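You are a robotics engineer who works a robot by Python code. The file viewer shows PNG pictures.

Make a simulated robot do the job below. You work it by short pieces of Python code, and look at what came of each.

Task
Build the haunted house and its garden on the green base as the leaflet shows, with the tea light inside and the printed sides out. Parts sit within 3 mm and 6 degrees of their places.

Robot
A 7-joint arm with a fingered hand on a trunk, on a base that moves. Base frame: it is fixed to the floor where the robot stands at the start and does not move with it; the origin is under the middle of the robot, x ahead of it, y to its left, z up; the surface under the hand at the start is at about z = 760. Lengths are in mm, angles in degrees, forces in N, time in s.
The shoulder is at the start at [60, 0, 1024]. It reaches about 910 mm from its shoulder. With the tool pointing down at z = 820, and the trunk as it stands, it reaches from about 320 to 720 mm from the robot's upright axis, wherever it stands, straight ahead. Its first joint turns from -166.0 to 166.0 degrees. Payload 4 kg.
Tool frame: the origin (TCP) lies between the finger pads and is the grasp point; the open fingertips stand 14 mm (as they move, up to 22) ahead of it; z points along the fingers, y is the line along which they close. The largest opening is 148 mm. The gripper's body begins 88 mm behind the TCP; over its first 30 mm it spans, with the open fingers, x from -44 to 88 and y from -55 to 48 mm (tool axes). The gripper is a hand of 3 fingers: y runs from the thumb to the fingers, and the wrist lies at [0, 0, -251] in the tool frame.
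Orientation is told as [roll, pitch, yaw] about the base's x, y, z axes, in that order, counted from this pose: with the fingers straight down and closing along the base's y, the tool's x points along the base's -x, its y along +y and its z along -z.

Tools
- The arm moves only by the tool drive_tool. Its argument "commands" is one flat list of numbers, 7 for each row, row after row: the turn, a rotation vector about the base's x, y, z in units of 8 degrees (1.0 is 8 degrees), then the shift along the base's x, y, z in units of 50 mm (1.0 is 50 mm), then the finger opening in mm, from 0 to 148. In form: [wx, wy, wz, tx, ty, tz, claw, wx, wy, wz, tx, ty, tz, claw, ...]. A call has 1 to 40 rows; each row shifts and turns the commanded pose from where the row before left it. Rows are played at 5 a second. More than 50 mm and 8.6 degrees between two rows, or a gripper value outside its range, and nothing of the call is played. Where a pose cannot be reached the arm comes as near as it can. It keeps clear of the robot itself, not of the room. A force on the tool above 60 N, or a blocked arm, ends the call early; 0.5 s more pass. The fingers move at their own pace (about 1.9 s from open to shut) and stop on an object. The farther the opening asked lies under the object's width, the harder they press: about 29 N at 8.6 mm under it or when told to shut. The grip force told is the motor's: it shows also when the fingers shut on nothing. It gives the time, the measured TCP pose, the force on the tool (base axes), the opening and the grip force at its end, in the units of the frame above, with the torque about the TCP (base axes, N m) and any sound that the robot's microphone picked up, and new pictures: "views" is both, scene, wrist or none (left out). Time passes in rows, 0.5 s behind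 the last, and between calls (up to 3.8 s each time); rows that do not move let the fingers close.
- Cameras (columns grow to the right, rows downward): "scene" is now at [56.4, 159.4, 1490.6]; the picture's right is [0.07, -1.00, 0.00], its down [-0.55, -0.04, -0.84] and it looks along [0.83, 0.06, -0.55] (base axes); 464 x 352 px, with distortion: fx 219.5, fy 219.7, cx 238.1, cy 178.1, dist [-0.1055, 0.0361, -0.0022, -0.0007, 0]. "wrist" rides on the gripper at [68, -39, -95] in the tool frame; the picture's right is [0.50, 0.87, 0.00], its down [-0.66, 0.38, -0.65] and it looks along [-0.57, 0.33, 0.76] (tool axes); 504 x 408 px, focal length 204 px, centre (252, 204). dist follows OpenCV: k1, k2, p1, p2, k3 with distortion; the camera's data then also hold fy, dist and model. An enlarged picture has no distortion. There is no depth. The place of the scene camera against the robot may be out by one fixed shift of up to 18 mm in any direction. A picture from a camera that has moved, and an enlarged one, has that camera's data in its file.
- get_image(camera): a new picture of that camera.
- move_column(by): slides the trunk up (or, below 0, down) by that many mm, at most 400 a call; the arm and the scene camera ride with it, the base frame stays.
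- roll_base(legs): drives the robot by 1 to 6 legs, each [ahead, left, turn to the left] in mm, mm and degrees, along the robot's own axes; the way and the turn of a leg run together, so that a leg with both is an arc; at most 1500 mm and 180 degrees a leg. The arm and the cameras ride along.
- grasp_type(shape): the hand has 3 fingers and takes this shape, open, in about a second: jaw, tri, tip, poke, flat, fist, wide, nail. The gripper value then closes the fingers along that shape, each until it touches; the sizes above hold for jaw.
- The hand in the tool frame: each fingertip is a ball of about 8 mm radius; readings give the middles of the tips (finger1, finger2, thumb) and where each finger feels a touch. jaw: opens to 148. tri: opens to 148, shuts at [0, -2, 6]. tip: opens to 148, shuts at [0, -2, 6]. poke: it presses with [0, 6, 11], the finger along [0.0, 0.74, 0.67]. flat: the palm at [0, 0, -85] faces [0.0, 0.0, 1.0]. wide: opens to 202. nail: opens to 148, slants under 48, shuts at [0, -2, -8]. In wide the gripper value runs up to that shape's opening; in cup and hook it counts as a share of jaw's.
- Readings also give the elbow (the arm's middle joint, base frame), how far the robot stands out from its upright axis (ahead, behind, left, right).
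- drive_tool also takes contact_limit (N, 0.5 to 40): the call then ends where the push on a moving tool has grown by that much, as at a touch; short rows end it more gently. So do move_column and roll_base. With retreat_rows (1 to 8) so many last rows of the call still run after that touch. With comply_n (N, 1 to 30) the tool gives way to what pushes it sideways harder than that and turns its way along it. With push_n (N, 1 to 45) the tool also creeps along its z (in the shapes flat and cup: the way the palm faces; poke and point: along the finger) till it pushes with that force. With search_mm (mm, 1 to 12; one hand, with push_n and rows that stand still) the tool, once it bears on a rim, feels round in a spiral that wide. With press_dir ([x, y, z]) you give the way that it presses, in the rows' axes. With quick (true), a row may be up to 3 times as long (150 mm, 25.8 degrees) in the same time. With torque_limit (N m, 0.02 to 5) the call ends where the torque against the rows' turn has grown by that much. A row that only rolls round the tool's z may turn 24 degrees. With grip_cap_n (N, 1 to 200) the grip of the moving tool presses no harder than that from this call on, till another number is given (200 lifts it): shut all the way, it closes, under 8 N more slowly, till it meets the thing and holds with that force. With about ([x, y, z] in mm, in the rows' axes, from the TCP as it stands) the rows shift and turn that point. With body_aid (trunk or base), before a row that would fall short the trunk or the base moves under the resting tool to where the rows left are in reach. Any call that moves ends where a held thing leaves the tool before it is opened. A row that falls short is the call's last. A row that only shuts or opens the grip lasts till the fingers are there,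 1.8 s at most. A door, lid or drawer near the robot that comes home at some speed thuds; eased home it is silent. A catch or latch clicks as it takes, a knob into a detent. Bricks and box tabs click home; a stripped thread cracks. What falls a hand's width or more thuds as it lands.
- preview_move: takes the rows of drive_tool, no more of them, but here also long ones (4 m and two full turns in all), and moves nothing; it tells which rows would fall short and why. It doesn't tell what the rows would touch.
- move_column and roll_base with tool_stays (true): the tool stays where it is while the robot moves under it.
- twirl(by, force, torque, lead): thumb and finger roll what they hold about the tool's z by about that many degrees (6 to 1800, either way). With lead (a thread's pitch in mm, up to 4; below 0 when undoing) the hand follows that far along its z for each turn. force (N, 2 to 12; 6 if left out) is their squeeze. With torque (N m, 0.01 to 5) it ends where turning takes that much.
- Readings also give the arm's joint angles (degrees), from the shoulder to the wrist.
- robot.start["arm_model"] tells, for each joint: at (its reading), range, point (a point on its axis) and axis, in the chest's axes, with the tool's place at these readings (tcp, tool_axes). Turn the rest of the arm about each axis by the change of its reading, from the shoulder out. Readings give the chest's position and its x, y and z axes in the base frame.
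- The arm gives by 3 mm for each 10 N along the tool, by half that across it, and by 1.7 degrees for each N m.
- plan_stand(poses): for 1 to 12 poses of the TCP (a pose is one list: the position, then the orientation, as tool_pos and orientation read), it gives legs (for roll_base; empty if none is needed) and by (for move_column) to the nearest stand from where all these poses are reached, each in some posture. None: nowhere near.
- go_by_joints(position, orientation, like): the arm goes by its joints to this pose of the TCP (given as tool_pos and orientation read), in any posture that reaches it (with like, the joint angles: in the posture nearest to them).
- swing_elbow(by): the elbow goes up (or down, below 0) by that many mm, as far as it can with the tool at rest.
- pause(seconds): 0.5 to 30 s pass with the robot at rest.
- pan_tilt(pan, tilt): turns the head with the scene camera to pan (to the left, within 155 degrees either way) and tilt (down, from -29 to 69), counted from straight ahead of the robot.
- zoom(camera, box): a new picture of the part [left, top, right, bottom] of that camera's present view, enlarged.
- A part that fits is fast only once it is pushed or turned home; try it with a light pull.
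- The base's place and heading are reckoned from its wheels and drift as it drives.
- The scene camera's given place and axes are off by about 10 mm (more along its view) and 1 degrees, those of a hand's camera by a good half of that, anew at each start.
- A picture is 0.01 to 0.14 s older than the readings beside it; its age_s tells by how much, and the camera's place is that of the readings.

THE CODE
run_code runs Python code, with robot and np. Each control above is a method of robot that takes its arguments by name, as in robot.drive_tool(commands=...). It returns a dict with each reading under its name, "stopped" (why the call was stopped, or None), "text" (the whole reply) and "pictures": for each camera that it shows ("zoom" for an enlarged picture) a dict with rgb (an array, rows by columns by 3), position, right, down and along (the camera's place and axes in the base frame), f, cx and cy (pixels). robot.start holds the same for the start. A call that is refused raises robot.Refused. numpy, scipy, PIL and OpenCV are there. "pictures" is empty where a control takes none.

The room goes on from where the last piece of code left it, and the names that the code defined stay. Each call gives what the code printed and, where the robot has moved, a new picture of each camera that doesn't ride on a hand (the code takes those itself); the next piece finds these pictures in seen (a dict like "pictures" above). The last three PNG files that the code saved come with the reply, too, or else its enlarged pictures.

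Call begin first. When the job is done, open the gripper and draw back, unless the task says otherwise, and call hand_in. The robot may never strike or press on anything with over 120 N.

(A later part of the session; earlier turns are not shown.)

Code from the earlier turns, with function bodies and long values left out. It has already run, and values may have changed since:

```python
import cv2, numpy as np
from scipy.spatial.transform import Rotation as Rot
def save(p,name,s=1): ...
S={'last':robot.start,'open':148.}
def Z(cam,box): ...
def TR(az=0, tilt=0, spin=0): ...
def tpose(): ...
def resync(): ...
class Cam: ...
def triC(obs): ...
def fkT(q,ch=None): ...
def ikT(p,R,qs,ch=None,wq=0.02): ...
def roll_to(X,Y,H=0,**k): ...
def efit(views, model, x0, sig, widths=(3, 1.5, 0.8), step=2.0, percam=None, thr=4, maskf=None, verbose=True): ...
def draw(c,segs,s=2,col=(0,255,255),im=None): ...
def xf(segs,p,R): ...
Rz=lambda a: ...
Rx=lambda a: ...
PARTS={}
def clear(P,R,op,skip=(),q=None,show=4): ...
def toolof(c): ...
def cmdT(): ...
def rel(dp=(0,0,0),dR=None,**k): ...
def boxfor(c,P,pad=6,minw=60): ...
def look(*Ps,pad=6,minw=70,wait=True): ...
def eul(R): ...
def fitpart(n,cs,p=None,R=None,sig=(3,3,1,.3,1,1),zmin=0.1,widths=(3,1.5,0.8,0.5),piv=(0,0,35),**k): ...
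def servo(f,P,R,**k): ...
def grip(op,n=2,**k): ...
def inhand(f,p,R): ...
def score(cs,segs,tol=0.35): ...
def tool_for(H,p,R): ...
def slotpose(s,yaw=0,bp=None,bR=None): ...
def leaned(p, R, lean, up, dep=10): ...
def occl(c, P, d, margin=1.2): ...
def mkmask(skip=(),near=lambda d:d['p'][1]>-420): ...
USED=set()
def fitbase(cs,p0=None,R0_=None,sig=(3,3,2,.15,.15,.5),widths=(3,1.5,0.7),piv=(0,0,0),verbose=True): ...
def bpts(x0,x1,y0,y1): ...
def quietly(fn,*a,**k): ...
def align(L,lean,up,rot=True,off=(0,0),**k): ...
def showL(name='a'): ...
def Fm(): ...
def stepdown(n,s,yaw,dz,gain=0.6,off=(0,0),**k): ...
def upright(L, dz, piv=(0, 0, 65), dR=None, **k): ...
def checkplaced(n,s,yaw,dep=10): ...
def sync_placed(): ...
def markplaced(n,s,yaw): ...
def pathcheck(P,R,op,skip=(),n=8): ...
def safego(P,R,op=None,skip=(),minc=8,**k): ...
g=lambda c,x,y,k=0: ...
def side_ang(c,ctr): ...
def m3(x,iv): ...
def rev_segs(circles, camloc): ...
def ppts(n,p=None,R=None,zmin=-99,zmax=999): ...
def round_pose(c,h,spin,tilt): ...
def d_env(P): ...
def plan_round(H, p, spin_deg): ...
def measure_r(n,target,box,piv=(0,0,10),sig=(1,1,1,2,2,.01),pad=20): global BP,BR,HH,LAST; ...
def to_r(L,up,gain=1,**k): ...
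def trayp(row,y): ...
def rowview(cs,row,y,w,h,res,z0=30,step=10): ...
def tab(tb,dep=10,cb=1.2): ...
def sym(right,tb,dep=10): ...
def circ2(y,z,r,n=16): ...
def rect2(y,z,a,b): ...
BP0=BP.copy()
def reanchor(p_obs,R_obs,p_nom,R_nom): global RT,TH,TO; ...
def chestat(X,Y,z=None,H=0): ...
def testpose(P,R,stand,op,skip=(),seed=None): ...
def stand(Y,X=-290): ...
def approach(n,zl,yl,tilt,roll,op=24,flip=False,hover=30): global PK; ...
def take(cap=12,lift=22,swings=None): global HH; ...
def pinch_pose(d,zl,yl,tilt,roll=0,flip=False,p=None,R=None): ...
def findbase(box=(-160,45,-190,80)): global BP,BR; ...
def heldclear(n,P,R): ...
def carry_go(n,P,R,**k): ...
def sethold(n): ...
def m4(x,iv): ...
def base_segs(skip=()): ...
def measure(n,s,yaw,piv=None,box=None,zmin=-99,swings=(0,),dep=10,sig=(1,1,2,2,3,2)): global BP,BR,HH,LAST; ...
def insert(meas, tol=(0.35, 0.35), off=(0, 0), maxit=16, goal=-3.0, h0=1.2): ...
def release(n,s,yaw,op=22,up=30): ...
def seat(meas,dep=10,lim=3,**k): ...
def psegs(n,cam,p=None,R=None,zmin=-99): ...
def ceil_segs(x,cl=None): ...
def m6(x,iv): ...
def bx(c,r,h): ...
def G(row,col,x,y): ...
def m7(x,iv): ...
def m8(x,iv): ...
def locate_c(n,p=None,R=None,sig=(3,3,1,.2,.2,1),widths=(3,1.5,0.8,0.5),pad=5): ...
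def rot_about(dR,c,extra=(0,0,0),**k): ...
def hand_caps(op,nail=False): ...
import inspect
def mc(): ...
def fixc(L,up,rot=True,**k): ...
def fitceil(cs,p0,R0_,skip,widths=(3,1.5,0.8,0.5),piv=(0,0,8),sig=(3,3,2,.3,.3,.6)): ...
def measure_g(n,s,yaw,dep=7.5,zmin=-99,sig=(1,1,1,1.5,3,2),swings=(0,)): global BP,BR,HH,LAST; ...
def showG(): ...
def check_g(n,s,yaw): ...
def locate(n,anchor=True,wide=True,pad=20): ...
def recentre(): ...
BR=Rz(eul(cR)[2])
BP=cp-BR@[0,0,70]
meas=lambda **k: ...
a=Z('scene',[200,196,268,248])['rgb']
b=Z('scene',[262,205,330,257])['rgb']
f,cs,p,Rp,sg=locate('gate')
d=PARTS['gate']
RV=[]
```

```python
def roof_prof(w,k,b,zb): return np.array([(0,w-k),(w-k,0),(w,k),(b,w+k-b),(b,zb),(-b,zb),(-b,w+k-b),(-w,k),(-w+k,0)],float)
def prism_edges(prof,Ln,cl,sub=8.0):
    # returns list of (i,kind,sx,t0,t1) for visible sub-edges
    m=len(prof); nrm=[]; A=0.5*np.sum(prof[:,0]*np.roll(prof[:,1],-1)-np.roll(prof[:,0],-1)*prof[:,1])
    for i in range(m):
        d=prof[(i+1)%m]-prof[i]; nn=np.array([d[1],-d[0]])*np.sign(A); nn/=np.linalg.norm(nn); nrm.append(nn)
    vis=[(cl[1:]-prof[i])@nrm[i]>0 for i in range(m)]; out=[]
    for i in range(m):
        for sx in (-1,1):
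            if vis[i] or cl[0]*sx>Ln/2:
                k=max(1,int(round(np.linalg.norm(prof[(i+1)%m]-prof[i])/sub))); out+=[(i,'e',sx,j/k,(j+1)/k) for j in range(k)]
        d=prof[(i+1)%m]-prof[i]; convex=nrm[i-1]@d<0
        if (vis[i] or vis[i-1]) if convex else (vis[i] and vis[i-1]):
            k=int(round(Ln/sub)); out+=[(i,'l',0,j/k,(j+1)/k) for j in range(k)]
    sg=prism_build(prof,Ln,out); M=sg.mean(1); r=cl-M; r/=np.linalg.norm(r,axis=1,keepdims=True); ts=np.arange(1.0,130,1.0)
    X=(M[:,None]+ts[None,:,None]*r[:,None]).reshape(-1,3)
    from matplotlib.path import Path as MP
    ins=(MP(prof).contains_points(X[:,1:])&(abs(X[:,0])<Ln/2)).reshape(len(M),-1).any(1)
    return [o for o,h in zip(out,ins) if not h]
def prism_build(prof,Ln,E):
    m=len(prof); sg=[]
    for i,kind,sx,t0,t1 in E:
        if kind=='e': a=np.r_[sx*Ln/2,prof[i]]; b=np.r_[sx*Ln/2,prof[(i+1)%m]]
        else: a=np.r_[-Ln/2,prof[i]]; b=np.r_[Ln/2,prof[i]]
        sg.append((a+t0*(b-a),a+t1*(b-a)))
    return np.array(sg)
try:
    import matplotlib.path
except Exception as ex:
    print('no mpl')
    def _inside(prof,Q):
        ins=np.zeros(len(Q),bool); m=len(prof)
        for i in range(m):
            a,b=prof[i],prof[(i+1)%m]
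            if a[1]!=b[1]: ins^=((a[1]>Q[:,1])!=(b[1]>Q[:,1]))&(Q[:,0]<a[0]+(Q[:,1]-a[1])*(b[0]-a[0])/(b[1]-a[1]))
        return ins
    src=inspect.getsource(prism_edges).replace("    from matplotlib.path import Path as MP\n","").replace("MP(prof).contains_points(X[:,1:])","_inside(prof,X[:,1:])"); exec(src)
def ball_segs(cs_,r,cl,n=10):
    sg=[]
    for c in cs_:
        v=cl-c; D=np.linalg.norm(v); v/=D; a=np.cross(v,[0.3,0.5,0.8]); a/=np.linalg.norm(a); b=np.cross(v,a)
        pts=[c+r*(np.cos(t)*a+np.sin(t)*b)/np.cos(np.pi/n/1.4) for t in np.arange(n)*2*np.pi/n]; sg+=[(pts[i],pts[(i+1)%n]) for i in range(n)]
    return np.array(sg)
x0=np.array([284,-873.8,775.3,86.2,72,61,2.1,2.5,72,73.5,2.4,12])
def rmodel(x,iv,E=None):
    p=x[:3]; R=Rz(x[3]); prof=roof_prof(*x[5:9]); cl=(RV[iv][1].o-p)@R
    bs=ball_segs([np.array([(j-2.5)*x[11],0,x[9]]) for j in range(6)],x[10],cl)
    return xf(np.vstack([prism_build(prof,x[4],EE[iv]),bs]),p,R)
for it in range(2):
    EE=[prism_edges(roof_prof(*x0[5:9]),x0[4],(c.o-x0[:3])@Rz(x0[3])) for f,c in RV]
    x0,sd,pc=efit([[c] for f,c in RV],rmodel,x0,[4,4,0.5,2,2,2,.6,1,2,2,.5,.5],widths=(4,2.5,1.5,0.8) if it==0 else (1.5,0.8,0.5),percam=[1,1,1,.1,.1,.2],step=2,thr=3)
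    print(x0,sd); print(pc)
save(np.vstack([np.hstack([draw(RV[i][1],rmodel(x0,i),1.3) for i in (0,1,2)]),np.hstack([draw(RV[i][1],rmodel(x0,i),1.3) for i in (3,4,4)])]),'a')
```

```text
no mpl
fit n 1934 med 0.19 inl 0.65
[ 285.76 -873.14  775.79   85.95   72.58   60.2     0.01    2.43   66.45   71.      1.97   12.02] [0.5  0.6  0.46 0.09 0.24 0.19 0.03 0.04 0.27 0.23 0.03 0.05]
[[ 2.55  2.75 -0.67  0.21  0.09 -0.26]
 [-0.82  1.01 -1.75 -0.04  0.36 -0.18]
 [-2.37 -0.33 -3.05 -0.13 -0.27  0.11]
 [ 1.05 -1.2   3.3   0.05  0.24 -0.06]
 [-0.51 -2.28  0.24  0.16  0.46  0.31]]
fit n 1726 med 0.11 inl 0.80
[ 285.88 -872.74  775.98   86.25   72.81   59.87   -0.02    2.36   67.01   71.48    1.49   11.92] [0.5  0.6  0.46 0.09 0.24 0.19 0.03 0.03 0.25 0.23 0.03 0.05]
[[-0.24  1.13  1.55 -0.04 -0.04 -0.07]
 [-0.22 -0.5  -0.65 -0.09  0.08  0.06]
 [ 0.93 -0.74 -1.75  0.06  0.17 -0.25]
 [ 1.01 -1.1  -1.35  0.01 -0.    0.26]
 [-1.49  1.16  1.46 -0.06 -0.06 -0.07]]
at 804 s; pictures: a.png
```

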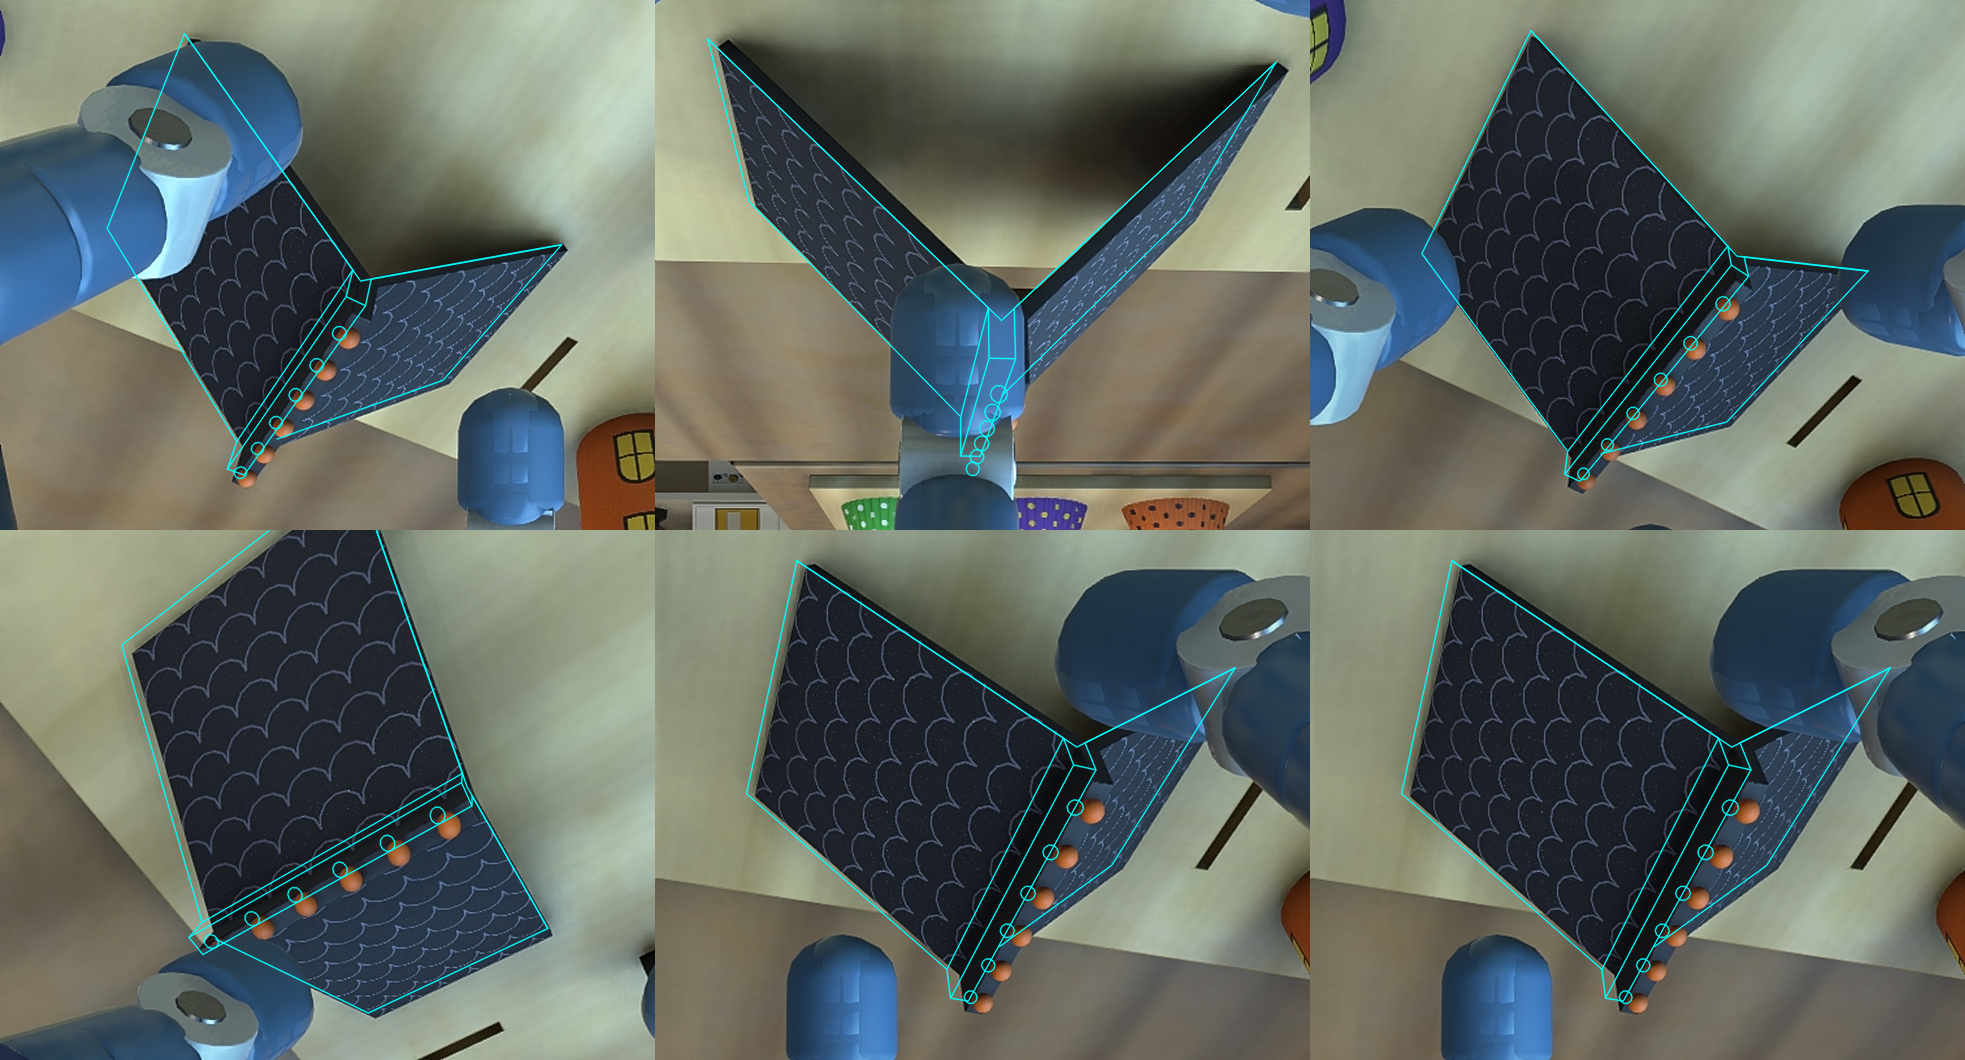

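```python
def balls(c):
    im=c.im.astype(float); m=((im[...,0]>1.35*im[...,1])&(im[...,0]>1.9*im[...,2])&(im[...,0]>45)).astype(np.uint8)
    nn,lab,st,ce=cv2.connectedComponentsWithStats(m); return [(ce[i]+0.5,st[i,4]) for i in range(1,nn) if 60<st[i,4]<900 and 0.6<st[i,2]/st[i,3]<1.6]
BL={i:sorted(balls(RV[i][1]),key=lambda b:b[0][1]) for i in (0,2,3,4)}
for i in BL: print(i,[(b[0].round(0).tolist(),int(b[1])) for b in BL[i]])
bc=[]
for j in range(5):
    X,e=triC([(RV[i][1],*BL[i][j][0]) for i in BL]); bc.append(X); print(j,X,e)
s_=1.3
print('corner near -X',triC([(RV[1][1],(720-655)/s_,45/s_),(RV[2][1],(1531-1310)/s_,38/s_),(RV[4][1],(806-655)/s_,(567-530)/s_)]))
print('corner near +X',triC([(RV[0][1],567/s_,250/s_),(RV[1][1],(1288-655)/s_,70/s_)]))
print('corner far -X',triC([(RV[3][1],133/s_,(653-530)/s_),(RV[4][1],(756-655)/s_,(795-530)/s_),(RV[1][1],(756-655)/s_,205/s_)]))
print('corner far +X',triC([(RV[3][1],376/s_,(1017-530)/s_),(RV[0][1],450/s_,383/s_),(RV[2][1],(1731-1310)/s_,425/s_)]))
```

```text
0 [([267.0, 259.0], 187), ([249.0, 284.0], 167), ([233.0, 307.0], 162), ([217.0, 329.0], 148), ([203.0, 348.0], 140), ([189.0, 367.0], 134)]
2 [([321.0, 237.0], 216), ([296.0, 268.0], 196), ([272.0, 296.0], 176), ([250.0, 322.0], 157), ([230.0, 346.0], 138), ([211.0, 369.0], 121)]
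3 [([345.0, 227.0], 285), ([306.0, 248.0], 263), ([270.0, 268.0], 247), ([235.0, 287.0], 222), ([202.0, 305.0], 198)]
4 [([335.0, 216.0], 265), ([315.0, 251.0], 231), ([297.0, 283.0], 205), ([281.0, 312.0], 185), ([265.0, 339.0], 162), ([251.0, 364.0], 153)]
0 [ 289.71 -842.22  848.77] [0.28, 1.15, 0.63, 0.64]
1 [ 288.82 -854.09  848.98] [0.35, 1.21, 0.71, 0.66]
2 [ 288.06 -865.99  849.03] [0.26, 1.27, 0.74, 0.57]
3 [ 287.17 -877.81  849.19] [0.29, 1.3, 0.82, 0.59]
4 [ 286.3  -889.55  849.39] [0.34, 1.41, 0.85, 0.63]
corner near -X (array([ 230.3 , -833.79,  776.39]), [0.51, 1.09, 0.68])
corner near +X (array([ 349.87, -839.99,  778.11]), [0.26, 0.26])
corner far -X (array([ 226.53, -903.14,  778.21]), [0.25, 0.25, 0.31])
corner far +X (array([ 345.04, -911.4 ,  777.74]), [0.77, 0.29, 1.01])
at 804 s; pictures: none, as the robot has not moved
```

```python
x0=np.array([287.7,-871.8,775.5,85.9,72,59.6,2.1,2.5,72,73.4,2.2,11.9])
def corrected(c,p):
    import copy
    c2=copy.copy(c); Rr=Rot.from_rotvec(p[3:],degrees=True).as_matrix(); c2.o=c.o+p[:3]; c2.R=Rr@c.R; return c2
for it in range(2):
    EE=[prism_edges(roof_prof(*x0[5:9]),x0[4],(c.o-x0[:3])@Rz(x0[3])) for f,c in RV]
    x0,sd,pc=efit([[c] for f,c in RV],rmodel,x0,[2,2,0.5,1,1,1,.1 if it==0 else .5,.3,1,1,.2,.2],widths=(2,1.2,0.8,0.5),percam=[.8,.8,.8,.1,.1,.2],step=2,thr=3)
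    print(x0,sd); print(pc)
RC=[corrected(RV[i][1],pc[i]) for i in range(5)]
save(np.vstack([np.hstack([draw(RC[i],rmodel(x0,i),1.3) for i in (0,1,2)]),np.hstack([draw(RC[i],rmodel(x0,i),1.3) for i in (3,4,4)])]),'a')
```

```text
fit n 2217 med 0.05 inl 0.92
[ 288.   -872.17  775.63   86.27   71.82   60.03    2.11    2.36   72.34   73.02    2.42   12.  ] [0.41 0.48 0.43 0.09 0.19 0.16 0.03 0.02 0.2  0.19 0.02 0.04]
[[ 0.   -0.2  -0.07 -0.   -0.01  0.06]
 [-0.41  0.25 -0.35 -0.02 -0.    0.05]
 [ 1.14  0.32 -0.47  0.09 -0.03 -0.03]
 [-0.57 -0.22  0.85 -0.01 -0.01 -0.08]
 [-0.26 -0.09 -0.34  0.01  0.03 -0.05]]
fit n 2139 med 0.05 inl 0.91
[ 288.01 -872.18  775.68   86.27   71.82   60.02    2.12    2.35   72.33   73.02    2.42   12.01] [0.41 0.48 0.43 0.09 0.19 0.16 0.03 0.03 0.21 0.19 0.02 0.04]
[[ 0.02 -0.21 -0.02 -0.   -0.    0.06]
 [-0.41  0.23 -0.33 -0.03 -0.01  0.05]
 [ 1.15  0.31 -0.41  0.09 -0.03 -0.03]
 [-0.53 -0.23  0.89 -0.01 -0.   -0.08]
 [-0.28 -0.09 -0.28  0.01  0.03 -0.04]]
at 804 s; pictures: a.png
```

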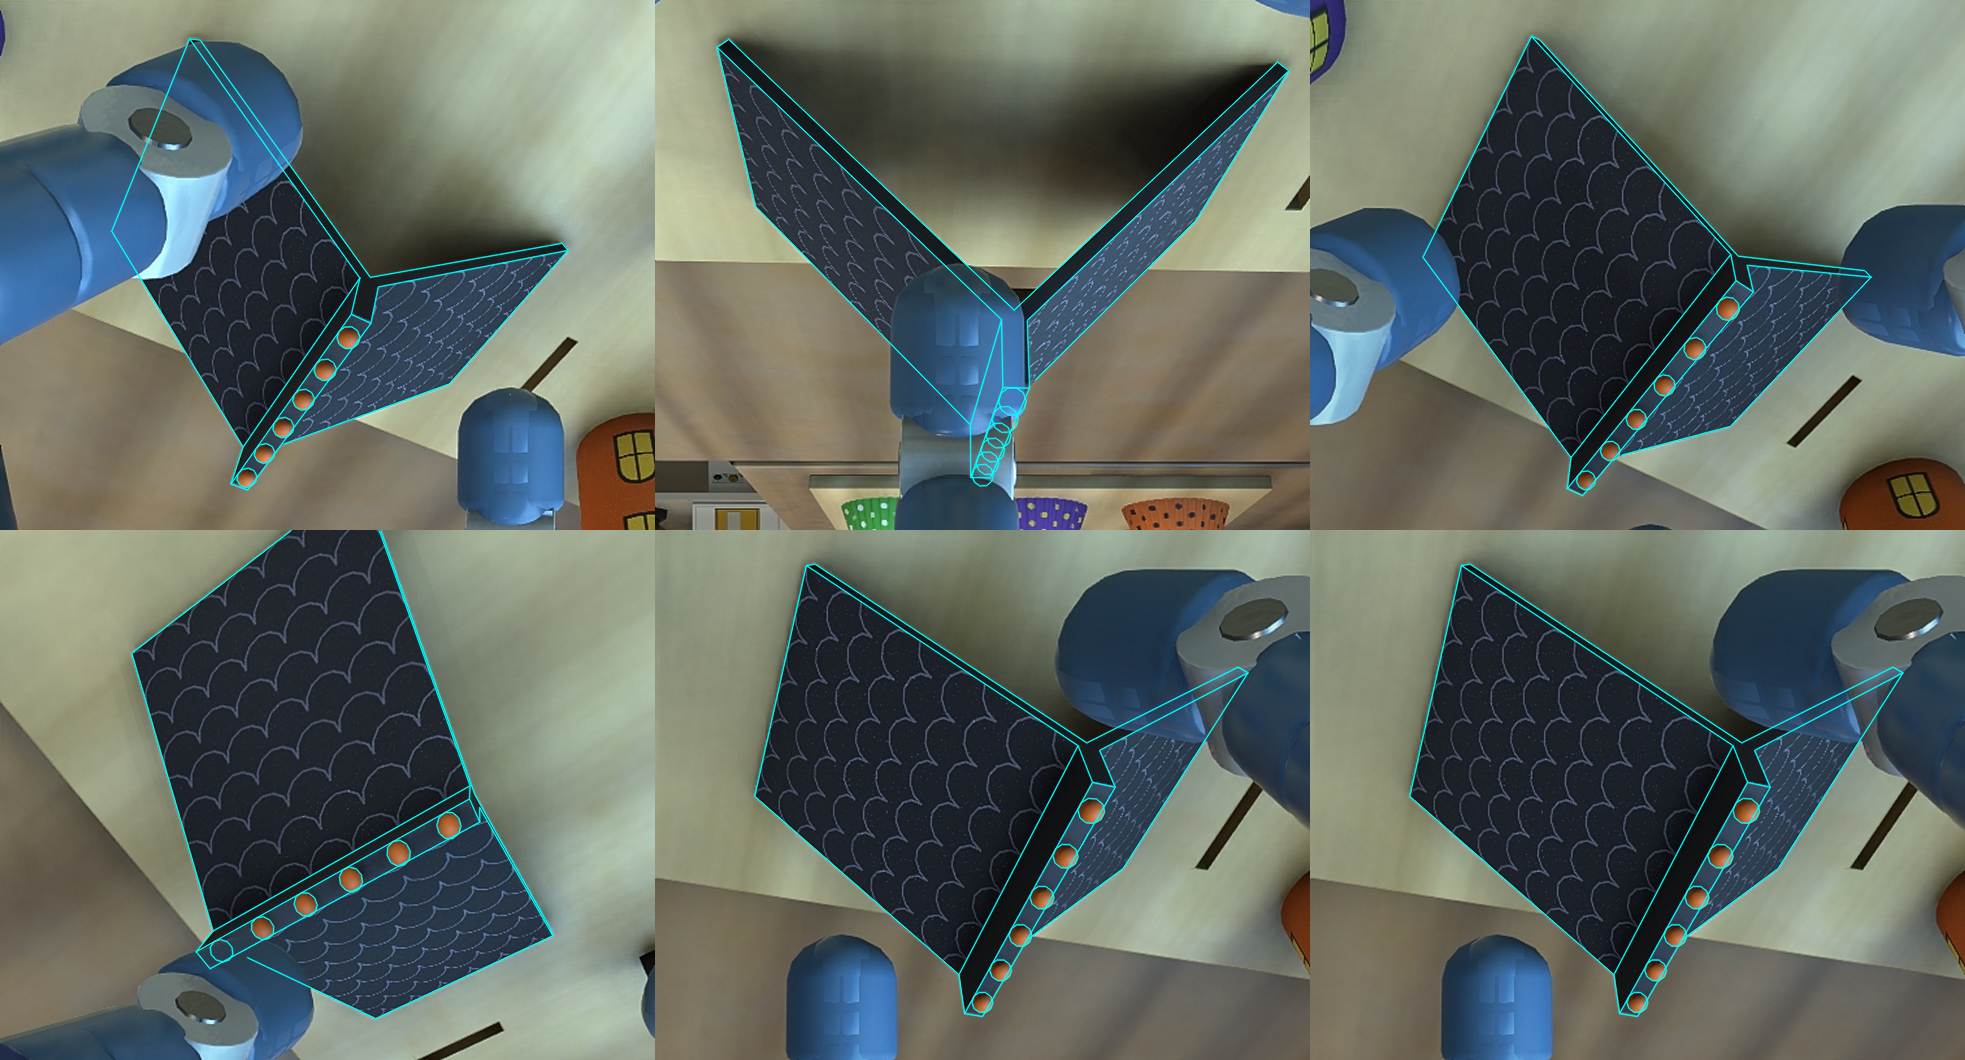

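```python
RP=roof_prof(60.1,2.12,2.4,72.4); RB=[np.array([(j-2.5)*12,0,73.1]) for j in range(6)]
_rc={}
def roof_segf(cl):
    key=tuple((cl/4).round().astype(int))
    if key not in _rc: _rc[key]=prism_build(RP,72,prism_edges(RP,72,cl))
    return np.vstack([_rc[key],ball_segs(RB,2.42,cl)])
PARTS['roof']=dict(prism=[tuple(v) for v in roof_prof(60.1,2.12,2.4,75.5)],len=72,p=np.array([288.0,-872.2,775.5]),R=Rz(86.27),segf=roof_segf)
safego([260,-790,900],TR(0,0,-110),op=70,step=20)
safego([270,-765,850],TR(-90,20,-120),op=70,step=20)
safego([285,-765,812],TR(-90,28,-120),op=70,step=15,minc=5)
f,cs=look(ppts('roof'),np.array([[x,y,z] for x in(-36,36) for y in(-18,18) for z in (35,62)])@PARTS['roof']['R'].T+PARTS['roof']['p'],pad=8)
save(np.hstack([f.im,cs[0].im,cs[1].im]),'a',1.3); RV2=(f,cs)
```

```text
at 808 s; pictures: scene, a.png
```

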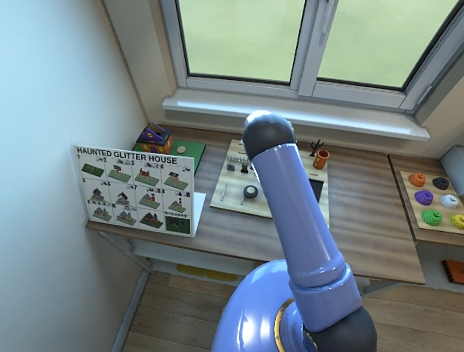

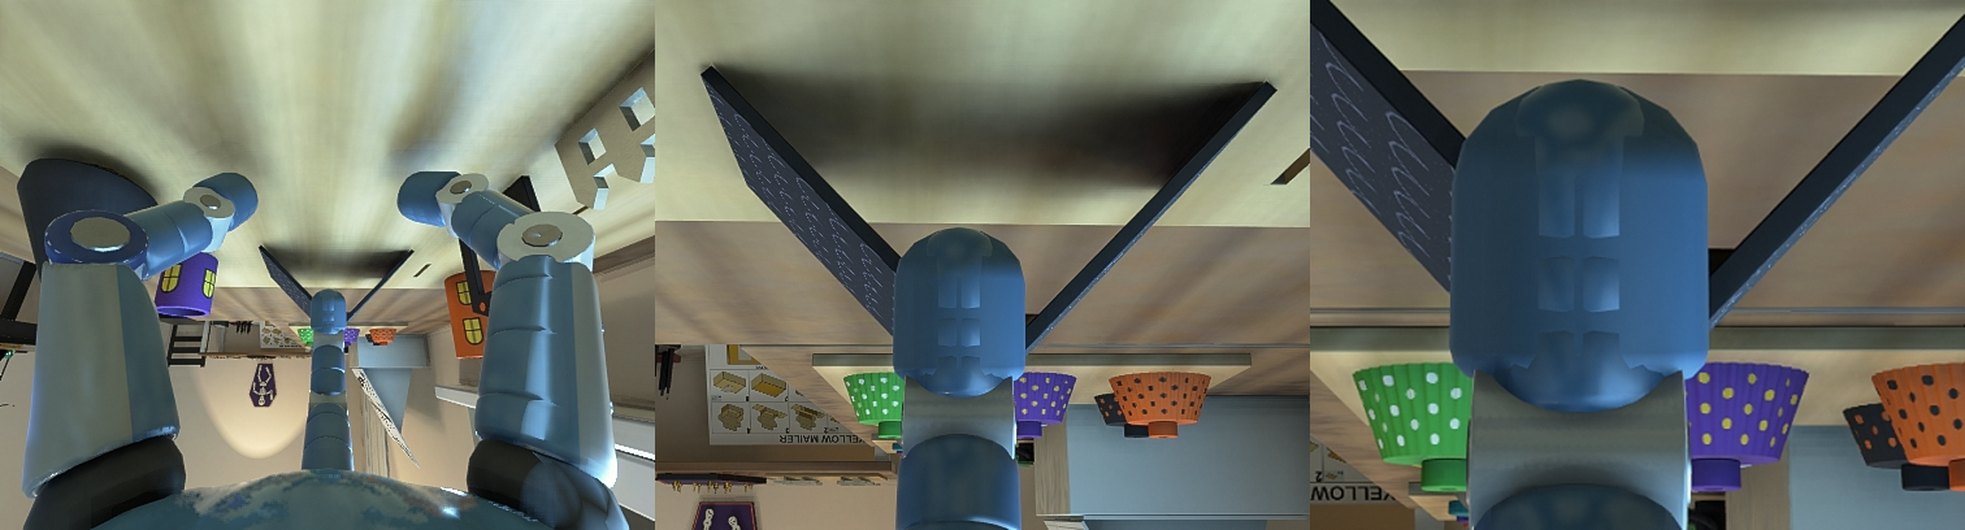

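```python
P,R=cmdT(); o=f.o; dR=Rz(12)
P2=o+dR@(P-o)+[-4,0,3]; safego(P2,dR@R,op=70,step=10,astep=4,minc=4)
f,cs=look(ppts('roof'),np.array([[x,y,z] for x in(-36,36) for y in(-18,18) for z in (35,62)])@PARTS['roof']['R'].T+PARTS['roof']['p'],pad=8)
g=lambda im,k=0.6:(255*(im/255.)**k).astype(np.uint8)
save(np.hstack([cs[0].im,g(cs[1].im,0.5)]),'a',1.6); RV3=(f,cs); print(f.o)
```

```text
[ 278.69 -651.01  864.46]
at 810 s; pictures: scene, a.png
```

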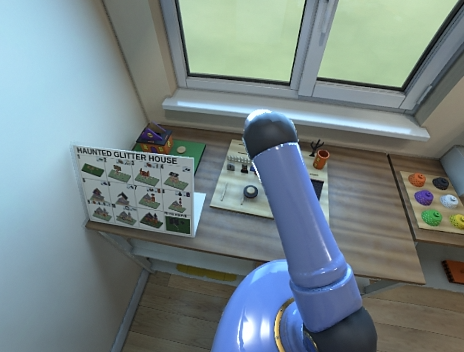

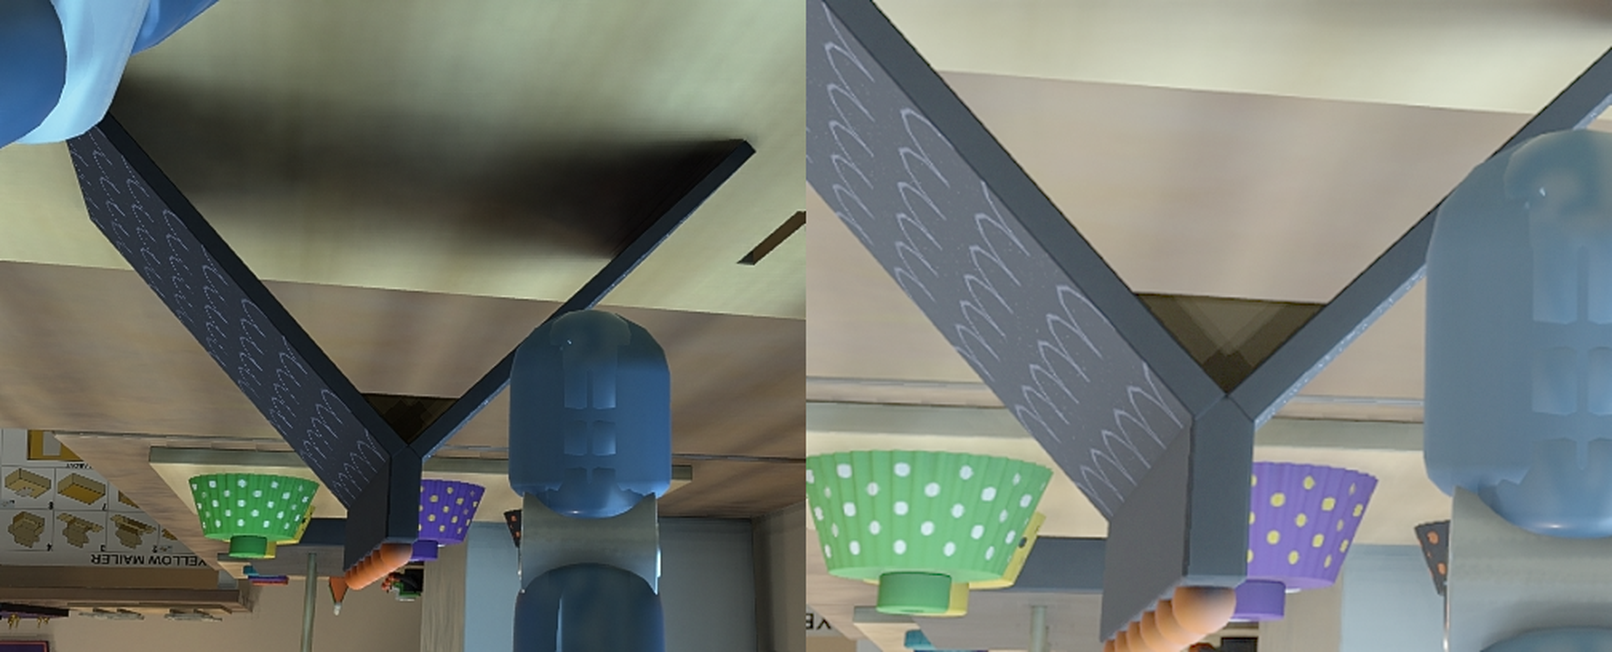

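```python
d=PARTS['roof']
def keel_line(cs,cz,uvs):
    p,Rp,sg=fitpart('roof',cs,sig=(2,2,2,.2,.2,.5),widths=(2.5,1.5,0.8,0.5))
    out=[]
    for u,v in uvs:
        o=(cz.o-p)@Rp; r=cz.ray(u,v)@Rp
        out.append([(x,*((o+r*(x-o[0])/r[0])[1:]).round(2).tolist()) for x in (36,22,10,-10,-22)])
    return out
print(keel_line(RV3[1],RV3[1][1],[((1140-806)/1.6,292/1.6),((1328-806)/1.6,304/1.6)]))
c=RV[1][1]; save(g(cv2.resize(c.im[200:260,260:320],None,fx=10,fy=10,interpolation=cv2.INTER_CUBIC),0.5),'a')
print(keel_line([c],c,[(286,222.3)]))
```

```text
fit n 918 med 0.07 inl 0.91 d [0.01, -0.07, -0.02, -0.06, -0.0, 0.04] sd [0.02, 0.33, 0.04, 0.04, 0.03, 0.04]
[[(36, 7.1, 50.31), (22, 5.89, 47.39), (10, 4.85, 44.89), (-10, 3.12, 40.72), (-22, 2.08, 38.22)], [(36, -7.72, 50.37), (22, -10.06, 47.46), (10, -12.06, 44.96), (-10, -15.41, 40.79), (-22, -17.41, 38.29)]]
 fit n 372 med 0.03 inl 0.96 d [0.03, 0.03, -0.0, -0.01, 0.03, 0.02] sd [0.04, 0.19, 0.06, 0.05, 0.04, 0.04]
[[(36, -2.44, 53.75), (22, -4.42, 47.91), (10, -6.12, 42.91), (-10, -8.94, 34.57), (-22, -10.64, 29.57)]]
at 810 s; pictures: a.png
```

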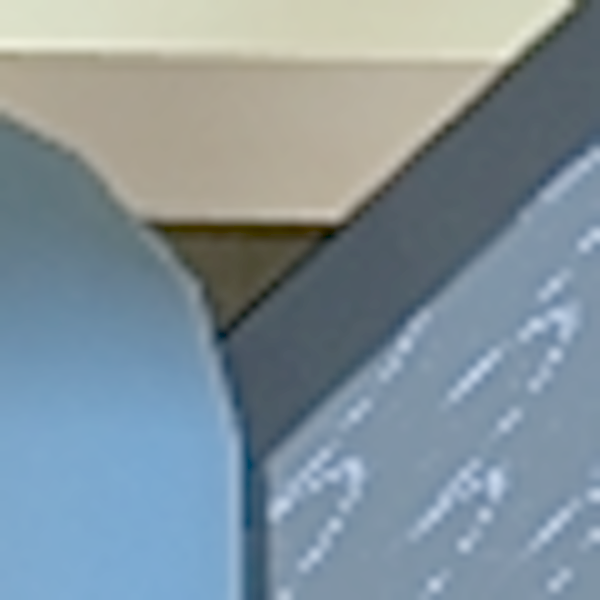

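```python
P,R=cmdT(); safego(P+[0,0,90],R,step=20,minc=4)
n='roof'; d=PARTS[n]
def roofpinch(p,Rp): return pinch_pose(dict(p=p,R=Rz(eul(Rp)[2]-90)),66,0,-2,-8)
P,R=roofpinch(d['p'],d['R']); print(P,clear(P,R,24))
safego(P+[0,30,60],R,op=24,step=25); safego(P+[0,0,28],R,step=15,minc=4)
def locate_roof():
    f,cs=look(ppts('roof'),pad=6)
    p,Rp,sg=fitpart('roof',cs,sig=(2,2,1.5,.2,.2,.7),widths=(2.2,1.5,0.8,0.5)); print(p,eul(Rp)); return f,cs,p,Rp,sg
f,cs,p,Rp,sg=locate_roof()
r=servo(f,*roofpinch(p,Rp),step=5,contact_limit=3)
for i in range(3):
    f,cs,p,Rp,sg=locate_roof(); P,R=roofpinch(p,Rp); e=P-toolof(f)[0]; print(' left',e)
    if np.abs(e[:2]).max()<0.7 and abs(e[2])<0.9 or i==2: break
    servo(f,P,R,step=3,contact_limit=3,quiet=True)
save(np.hstack([draw(f,[],1.4),draw(cs[0],sg,1.4)]),'a')
```

```text
[ 290.78 -871.56  847.35] [(1.5, 'roof', 3), (54.7, 'tray', 3), (57.3, 'gate', 4), (69.7, 'purple', 1)]
 fit n 570 med 0.06 inl 0.93 d [0.0, -0.08, -0.07, -0.02, 0.0, 0.06] sd [0.03, 0.05, 0.09, 0.05, 0.04, 0.03]
[ 288.97 -872.91  775.32] [0.17, -0.05, 86.34]
 servo [  1.62  -1.54 -26.38] [-0.2, 0.28, 0.08]
t 815.8 T-pos [ 290.14 -872.28  847.9 ] F [-0.12  0.26  0.  ] Tq [-0.01, -0.02, 0.0] open 23.0 grip 0.1 stop None {}
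 fit n 572 med 0.06 inl 0.92 d [-0.0, -0.07, -0.06, 0.0, 0.01, 0.06] sd [0.03, 0.05, 0.08, 0.05, 0.03, 0.04]
[ 287.75 -872.22  776.9 ] [0.14, -0.01, 86.26]
 left [ 0.19 -0.23  0.04]
at 816 s; pictures: scene, a.png
```

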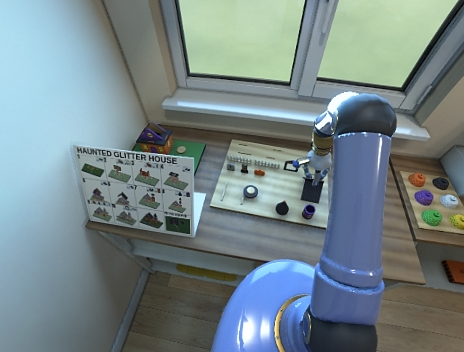

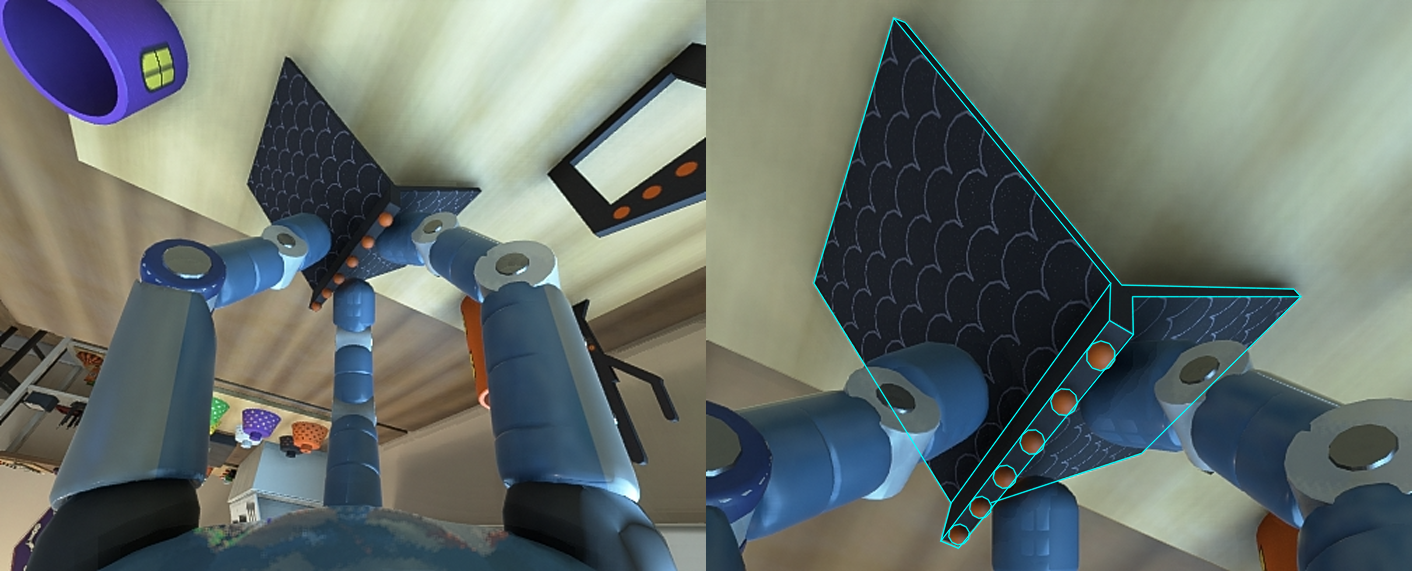

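```python
rel([0,0,-1],quiet=True)
f,cs,p,Rp,sg=locate_roof(); HH=inhand(f,p,Rp); PIV=(0,0,66)
grip(15,grip_cap_n=12); r=grip(0,4); print(r['fingertips'])
r=rel([0,0,15],step=3,contact_limit=6); print(r['fingertips'])
def held_roof(swings=(0,),sig=(1,1,1,3,2,2),extra=(),widths=(2.2,1.5,0.8,0.5)):
    global HH
    p,R=tpose(); f,cs=look(ppts('roof',p+R@HH[0],R@HH[1]),*extra,pad=6)
    pt,Rt=toolof(f); out=[]; piv=np.array(PIV,float)
    for a in swings:
        R1=Rt@HH[1]@Rx(a); p1=pt+Rt@(HH[0]+HH[1]@piv)-R1@piv
        (p,Rp,sg),txt=quietly(fitpart,'roof',cs[:1],p1,R1,sig=sig,piv=piv,widths=widths); out.append((score(cs[:1],sg),p,Rp,sg,txt))
    sc,p,Rp,sg,txt=max(out,key=lambda o:o[0]); Hn=inhand(f,p,Rp)
    print(txt[:28],[o[0] for o in out],'roof at',p,eul(Rp),'pivot',Hn[0]+Hn[1]@piv,'turned',Rt@Rot.from_matrix(Hn[1]@HH[1].T).as_rotvec(degrees=True))
    HH=Hn; PARTS['roof'].update(p=p,R=Rp); return f,cs,p,Rp,sg
f,cs,p,Rp,sg=held_roof(swings=(0,-2,2,-4,4),sig=(1,1,1,2,3,2))
save(np.hstack([draw(f,[],1.4),draw(cs[0],sg,1.4)]),'a')
```

```text
fit n 567 med 0.06 inl 0.92 d [0.0, -0.07, -0.05, -0.01, 0.02, 0.05] sd [0.03, 0.05, 0.08, 0.05, 0.03, 0.04]
[ 288.76 -873.59  775.51] [0.18, -0.05, 86.31]
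t 818.7 T-pos [ 290.39 -872.48  846.4 ] F [-0.03  0.22  0.2 ] Tq [0.02, 0.03, 0.02] open 14.5 grip 3.1 stop None {'touch': [[3.3, 2.5, 3.2], [-3.5, 1.3, 3.6], [-0.6, -6.5, 3.8]]}
t 819.8 T-pos [ 290.29 -872.44  846.5 ] F [ 0.21 -0.61  0.6 ] Tq [0.03, 0.04, 0.02] open 12.5 grip 11.6 stop None {'touch': [None, [-3.4, 2.1, 3.0], [-0.2, -5.9, 3.7]]}
[[6.0, 4.5, 1.8], [-6.0, 5.1, 2.8], [-0.2, -10.6, 3.7]]
t 821.2 T-pos [ 292.72 -872.78  861.8 ] F [-0.5   0.07 -0.5 ] Tq [-0.02, 0.02, -0.04] open 12.5 grip 11.8 stop None {'touch': [None, [-3.2, 2.2, 3.0], [0.5, -5.9, 3.3]]}
[[6.0, 4.5, 1.8], [-6.0, 5.1, 2.8], [-0.2, -10.6, 3.7]]
 fit n 537 med 0.07 inl 0.90 [np.int64(502), np.int64(502), np.int64(406), np.int64(302), np.int64(330)] roof at [ 288.45 -871.98  791.23] [-0.38, 0.16, 86.64] pivot [-0.37 -3.27  4.93] turned [-0.18 -0.53  0.28]
at 822 s; pictures: scene, a.png
```

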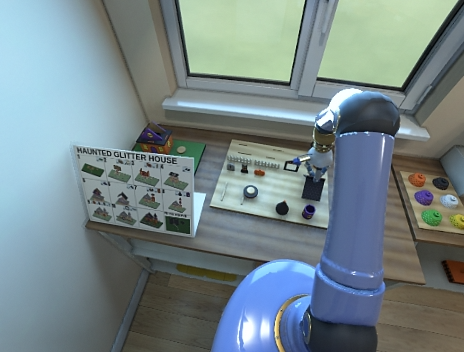

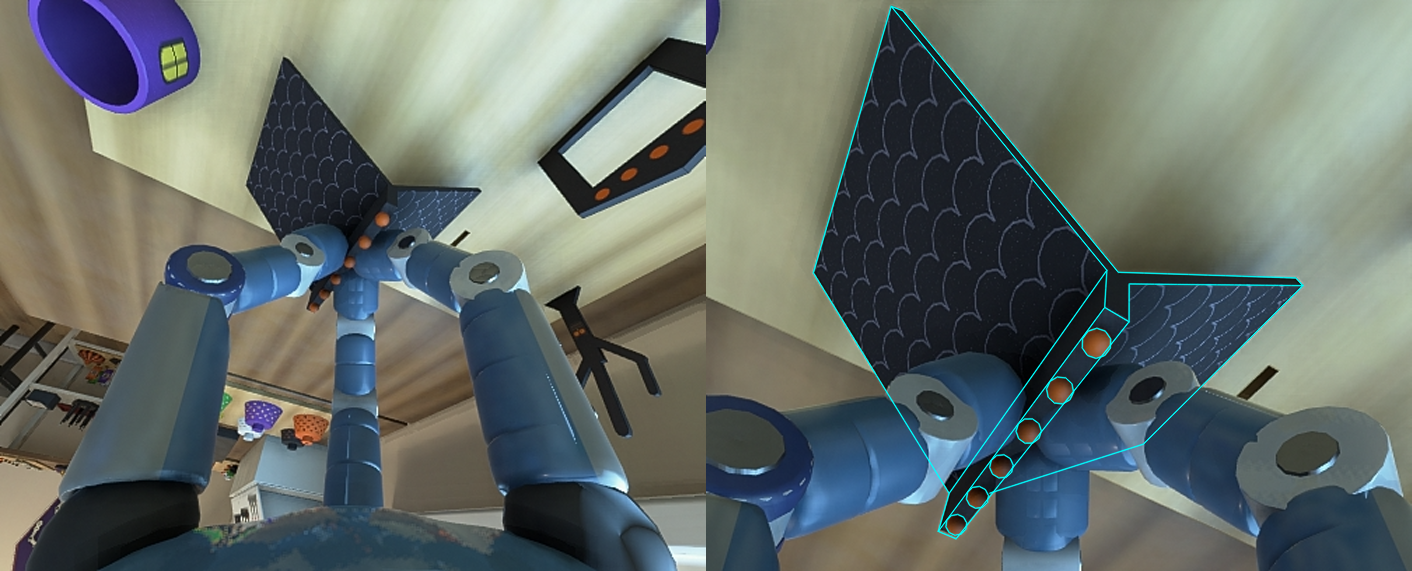

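```python
P,R=cmdT()
rel([0,0,80],step=12,quiet=True)
carry_go(n,[315,-820,1000],R,step=18)
f,cs,p,Rp,sg=held_roof()
stand(-372,-290); resync()
f,cs,p,Rp,sg=held_roof()
P,R=tool_for(HH,[310,-270,930],Rz(135)); carry_go(n,P,R,step=15,astep=5)
P,R=tool_for(HH,[315,-190,930],Rz(180)); carry_go(n,P,R,step=15,astep=5)
f,cs,p,Rp,sg=held_roof(); print(S['last']['joint angles'])
save(findbase(),'b'); save(f.im,'a',1.6)
```

```text
fit n 538 med 0.07 inl 0.90 [np.int64(500)] roof at [ 310.8  -820.06  927.1 ] [-0.7, 0.39, 86.69] pivot [-0.4  -3.24  5.01] turned [-0.24 -0.25  0.09]
robot (array([-310.04, -827.85]), np.float64(-0.0030506694150176372)) stop None [652.0, 333.0, 338.0, 300.0] tool [ 288.22 -822.24  999.  ]
robot (array([-307.92, -362.27]), np.float64(-0.7030506694150063)) stop None [653.0, 333.0, 338.0, 327.0] tool [ 291.72 -365.01  998.5 ]
robot (array([-291.06, -371.57]), np.float64(0.1969493305849852)) stop None [653.0, 315.0, 338.0, 328.0] tool [ 311.61 -368.17  998.  ]
 fit n 530 med 0.08 inl 0.92 [np.int64(499)] roof at [ 308.38 -366.97  926.37] [-0.74, 0.37, 86.77] pivot [-0.38 -3.26  4.88] turned [-0.03 -0.02  0.  ]
 fit n 538 med 0.09 inl 0.83 [np.int64(493)] roof at [ 314.68 -187.25  928.88] [-0.22, -0.1, 179.89] pivot [-0.42 -3.29  4.99] turned [ 0.21 -0.09 -0.02]
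[-11.7, 38.8, 15.5, 75.7, -17.4, 62.0, -58.0]
base [ 402.65 -167.07  778.61] [-0.09, 0.11, -0.3] score 587 226
reanchor [ 7.   -0.56] -0.25 robot (array([-297.25, -374.01]), np.float64(0.44781196977629634))
at 837 s; pictures: scene, b.png, a.png
```

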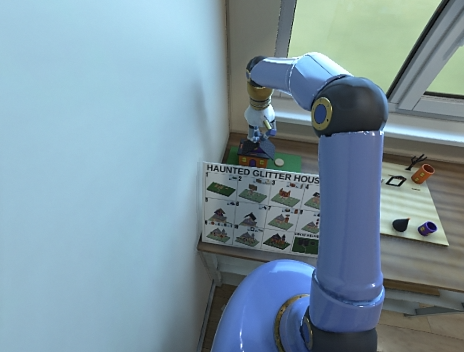

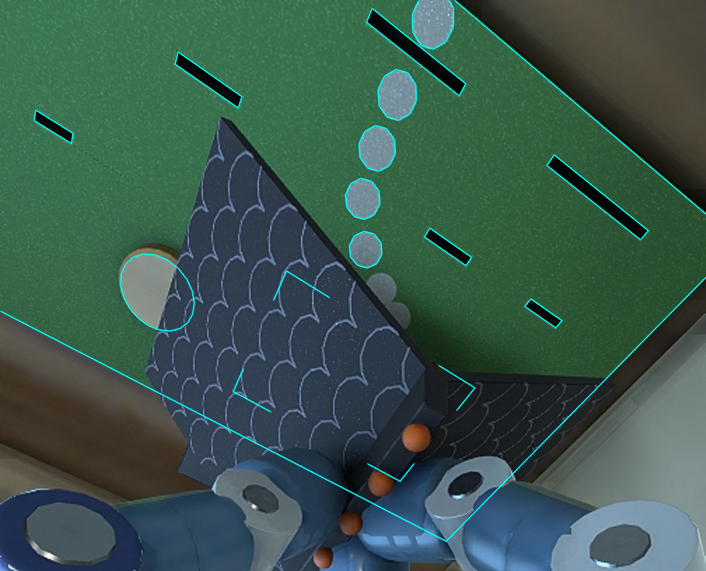

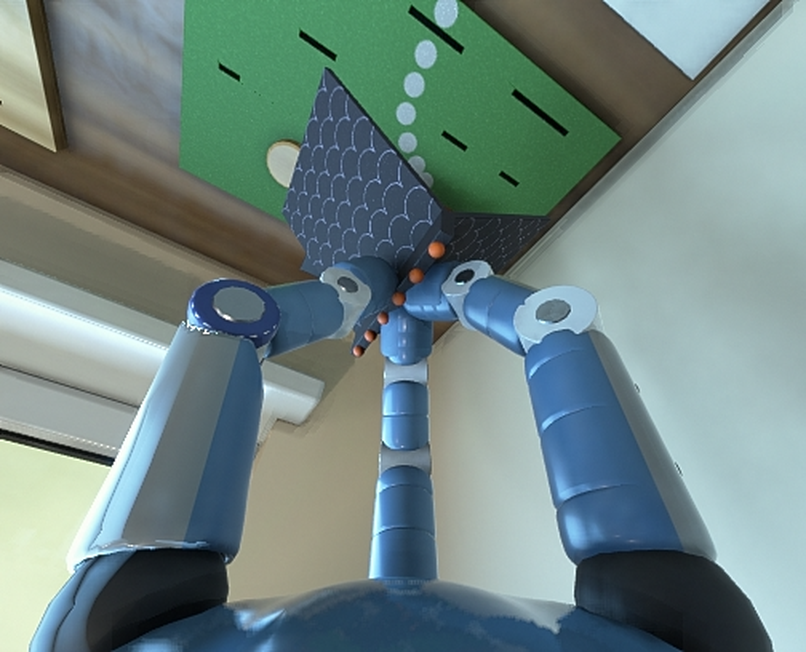

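```python
roll_to(-290,-373); resync()
for up in (68,0):
    P,R=tool_for(HH,BP0+[0,0,82+up],Rz(180)); q,e=ikT(P,R,S['last']['joint angles']); J=fkT(q)[2]; print(up,P,q.round(0),round(e,1),np.linalg.norm(J[5]-J[1]),clear(P,R,24,[n],q))
P,R=tool_for(HH,BP0+[-3,0,82+68],Rz(180)); safego(P,R,skip=[n],step=15)
def mr(box=(-160,45,-190,80)):
    global BP,BR,LAST
    (f,cs,p,Rp,sg),txt=quietly(held_roof,extra=[bpts(*box),ppts('ceil')],sig=(.5,.5,.5,2,2,1))
    (bp,bR),t1=quietly(fitbase,[f],widths=(4,2)); (bp,bR),t2=quietly(fitbase,cs[1:2],bp,bR,widths=(1.2,0.6))
    ps=bp+bR@[0,0,82]; e=(p-ps)@bR; rv=Rot.from_matrix(bR.T@Rp@Rz(180)).as_rotvec(degrees=True)
    ea=(p+Rp@[0,0,58]-ps-bR@[0,0,58])@bR
    print('origin',e,'apex',ea,'rot',rv,'|',txt[:28],txt.split('pivot')[1].strip(),'|',t2[:28],'F',Fm())
    BP=bp; BR=Rz(eul(bR)[2]); sync_placed(); LAST=dict(f=f,cs=cs,p=p,R=Rp,sg=sg,bp=bp,bR=bR,ps=ps,e=e,ea=ea,rv=rv); return LAST
def showR():
    L=LAST; cs=L['cs']; cg=xf(psegs('ceil',cs[2],L['bp']+L['bR']@[0,0,70],L['bR']),L['bp']+L['bR']@[0,0,70],L['bR'])
    save(np.hstack([draw(cs[1],xf(base_segs(USED),L['bp'],L['bR']),1.5),draw(cs[2],cg,1.5)]),'a')
L=mr(); fixc(L,30,step=8,contact_limit=3); L=mr(); showR()
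```

```text
robot (array([-286.77, -373.13]), np.float64(0.14781196977629918)) stop None [648.0, 307.0, 339.0, 328.0] tool [ 314.7  -188.51 1001.1 ]
68 [ 394.63 -162.94 1000.86] [-16.  58.  15.  40. -18.  78. -63.] 0.0 645.7341116759019 [(65.4, 'gab1', 3), (69.8, 'gab2', 6), (78.5, 'wall', 12), (121.9, 'sill', 7)]
0 [ 394.63 -162.94  932.86] [-15.  60.  14.  47. -19.  68. -61.] 0.0 633.7390346310318 [(5.1, 'gab1', 3), (8.1, 'gab2', 6), (58.0, 'ceil', 3), (61.1, 'front', 3)]
origin [-1.94  1.33 68.91] apex [-1.97  0.77 68.91] rot [ 0.55 -0.03  0.22] |  fit n 537 med 0.09 inl 0.83 [-0.38 -3.29  4.88] turned [ 0.15 -0.02  0.03] |  fit n 317 med 0.08 inl 0.79 F [-0.07 -0.19 -0.39]
origin [ 0.32  0.63 29.44] apex [ 0.33  0.67 29.44] rot [-0.04  0.01  0.23] |  fit n 537 med 0.09 inl 0.82 [-0.36 -3.33  4.86] turned [ 0.07 -0.    0.04] |  fit n 304 med 0.07 inl 0.81 F [-0.06  0.03 -0.24]
at 843 s; pictures: scene, a.png
```

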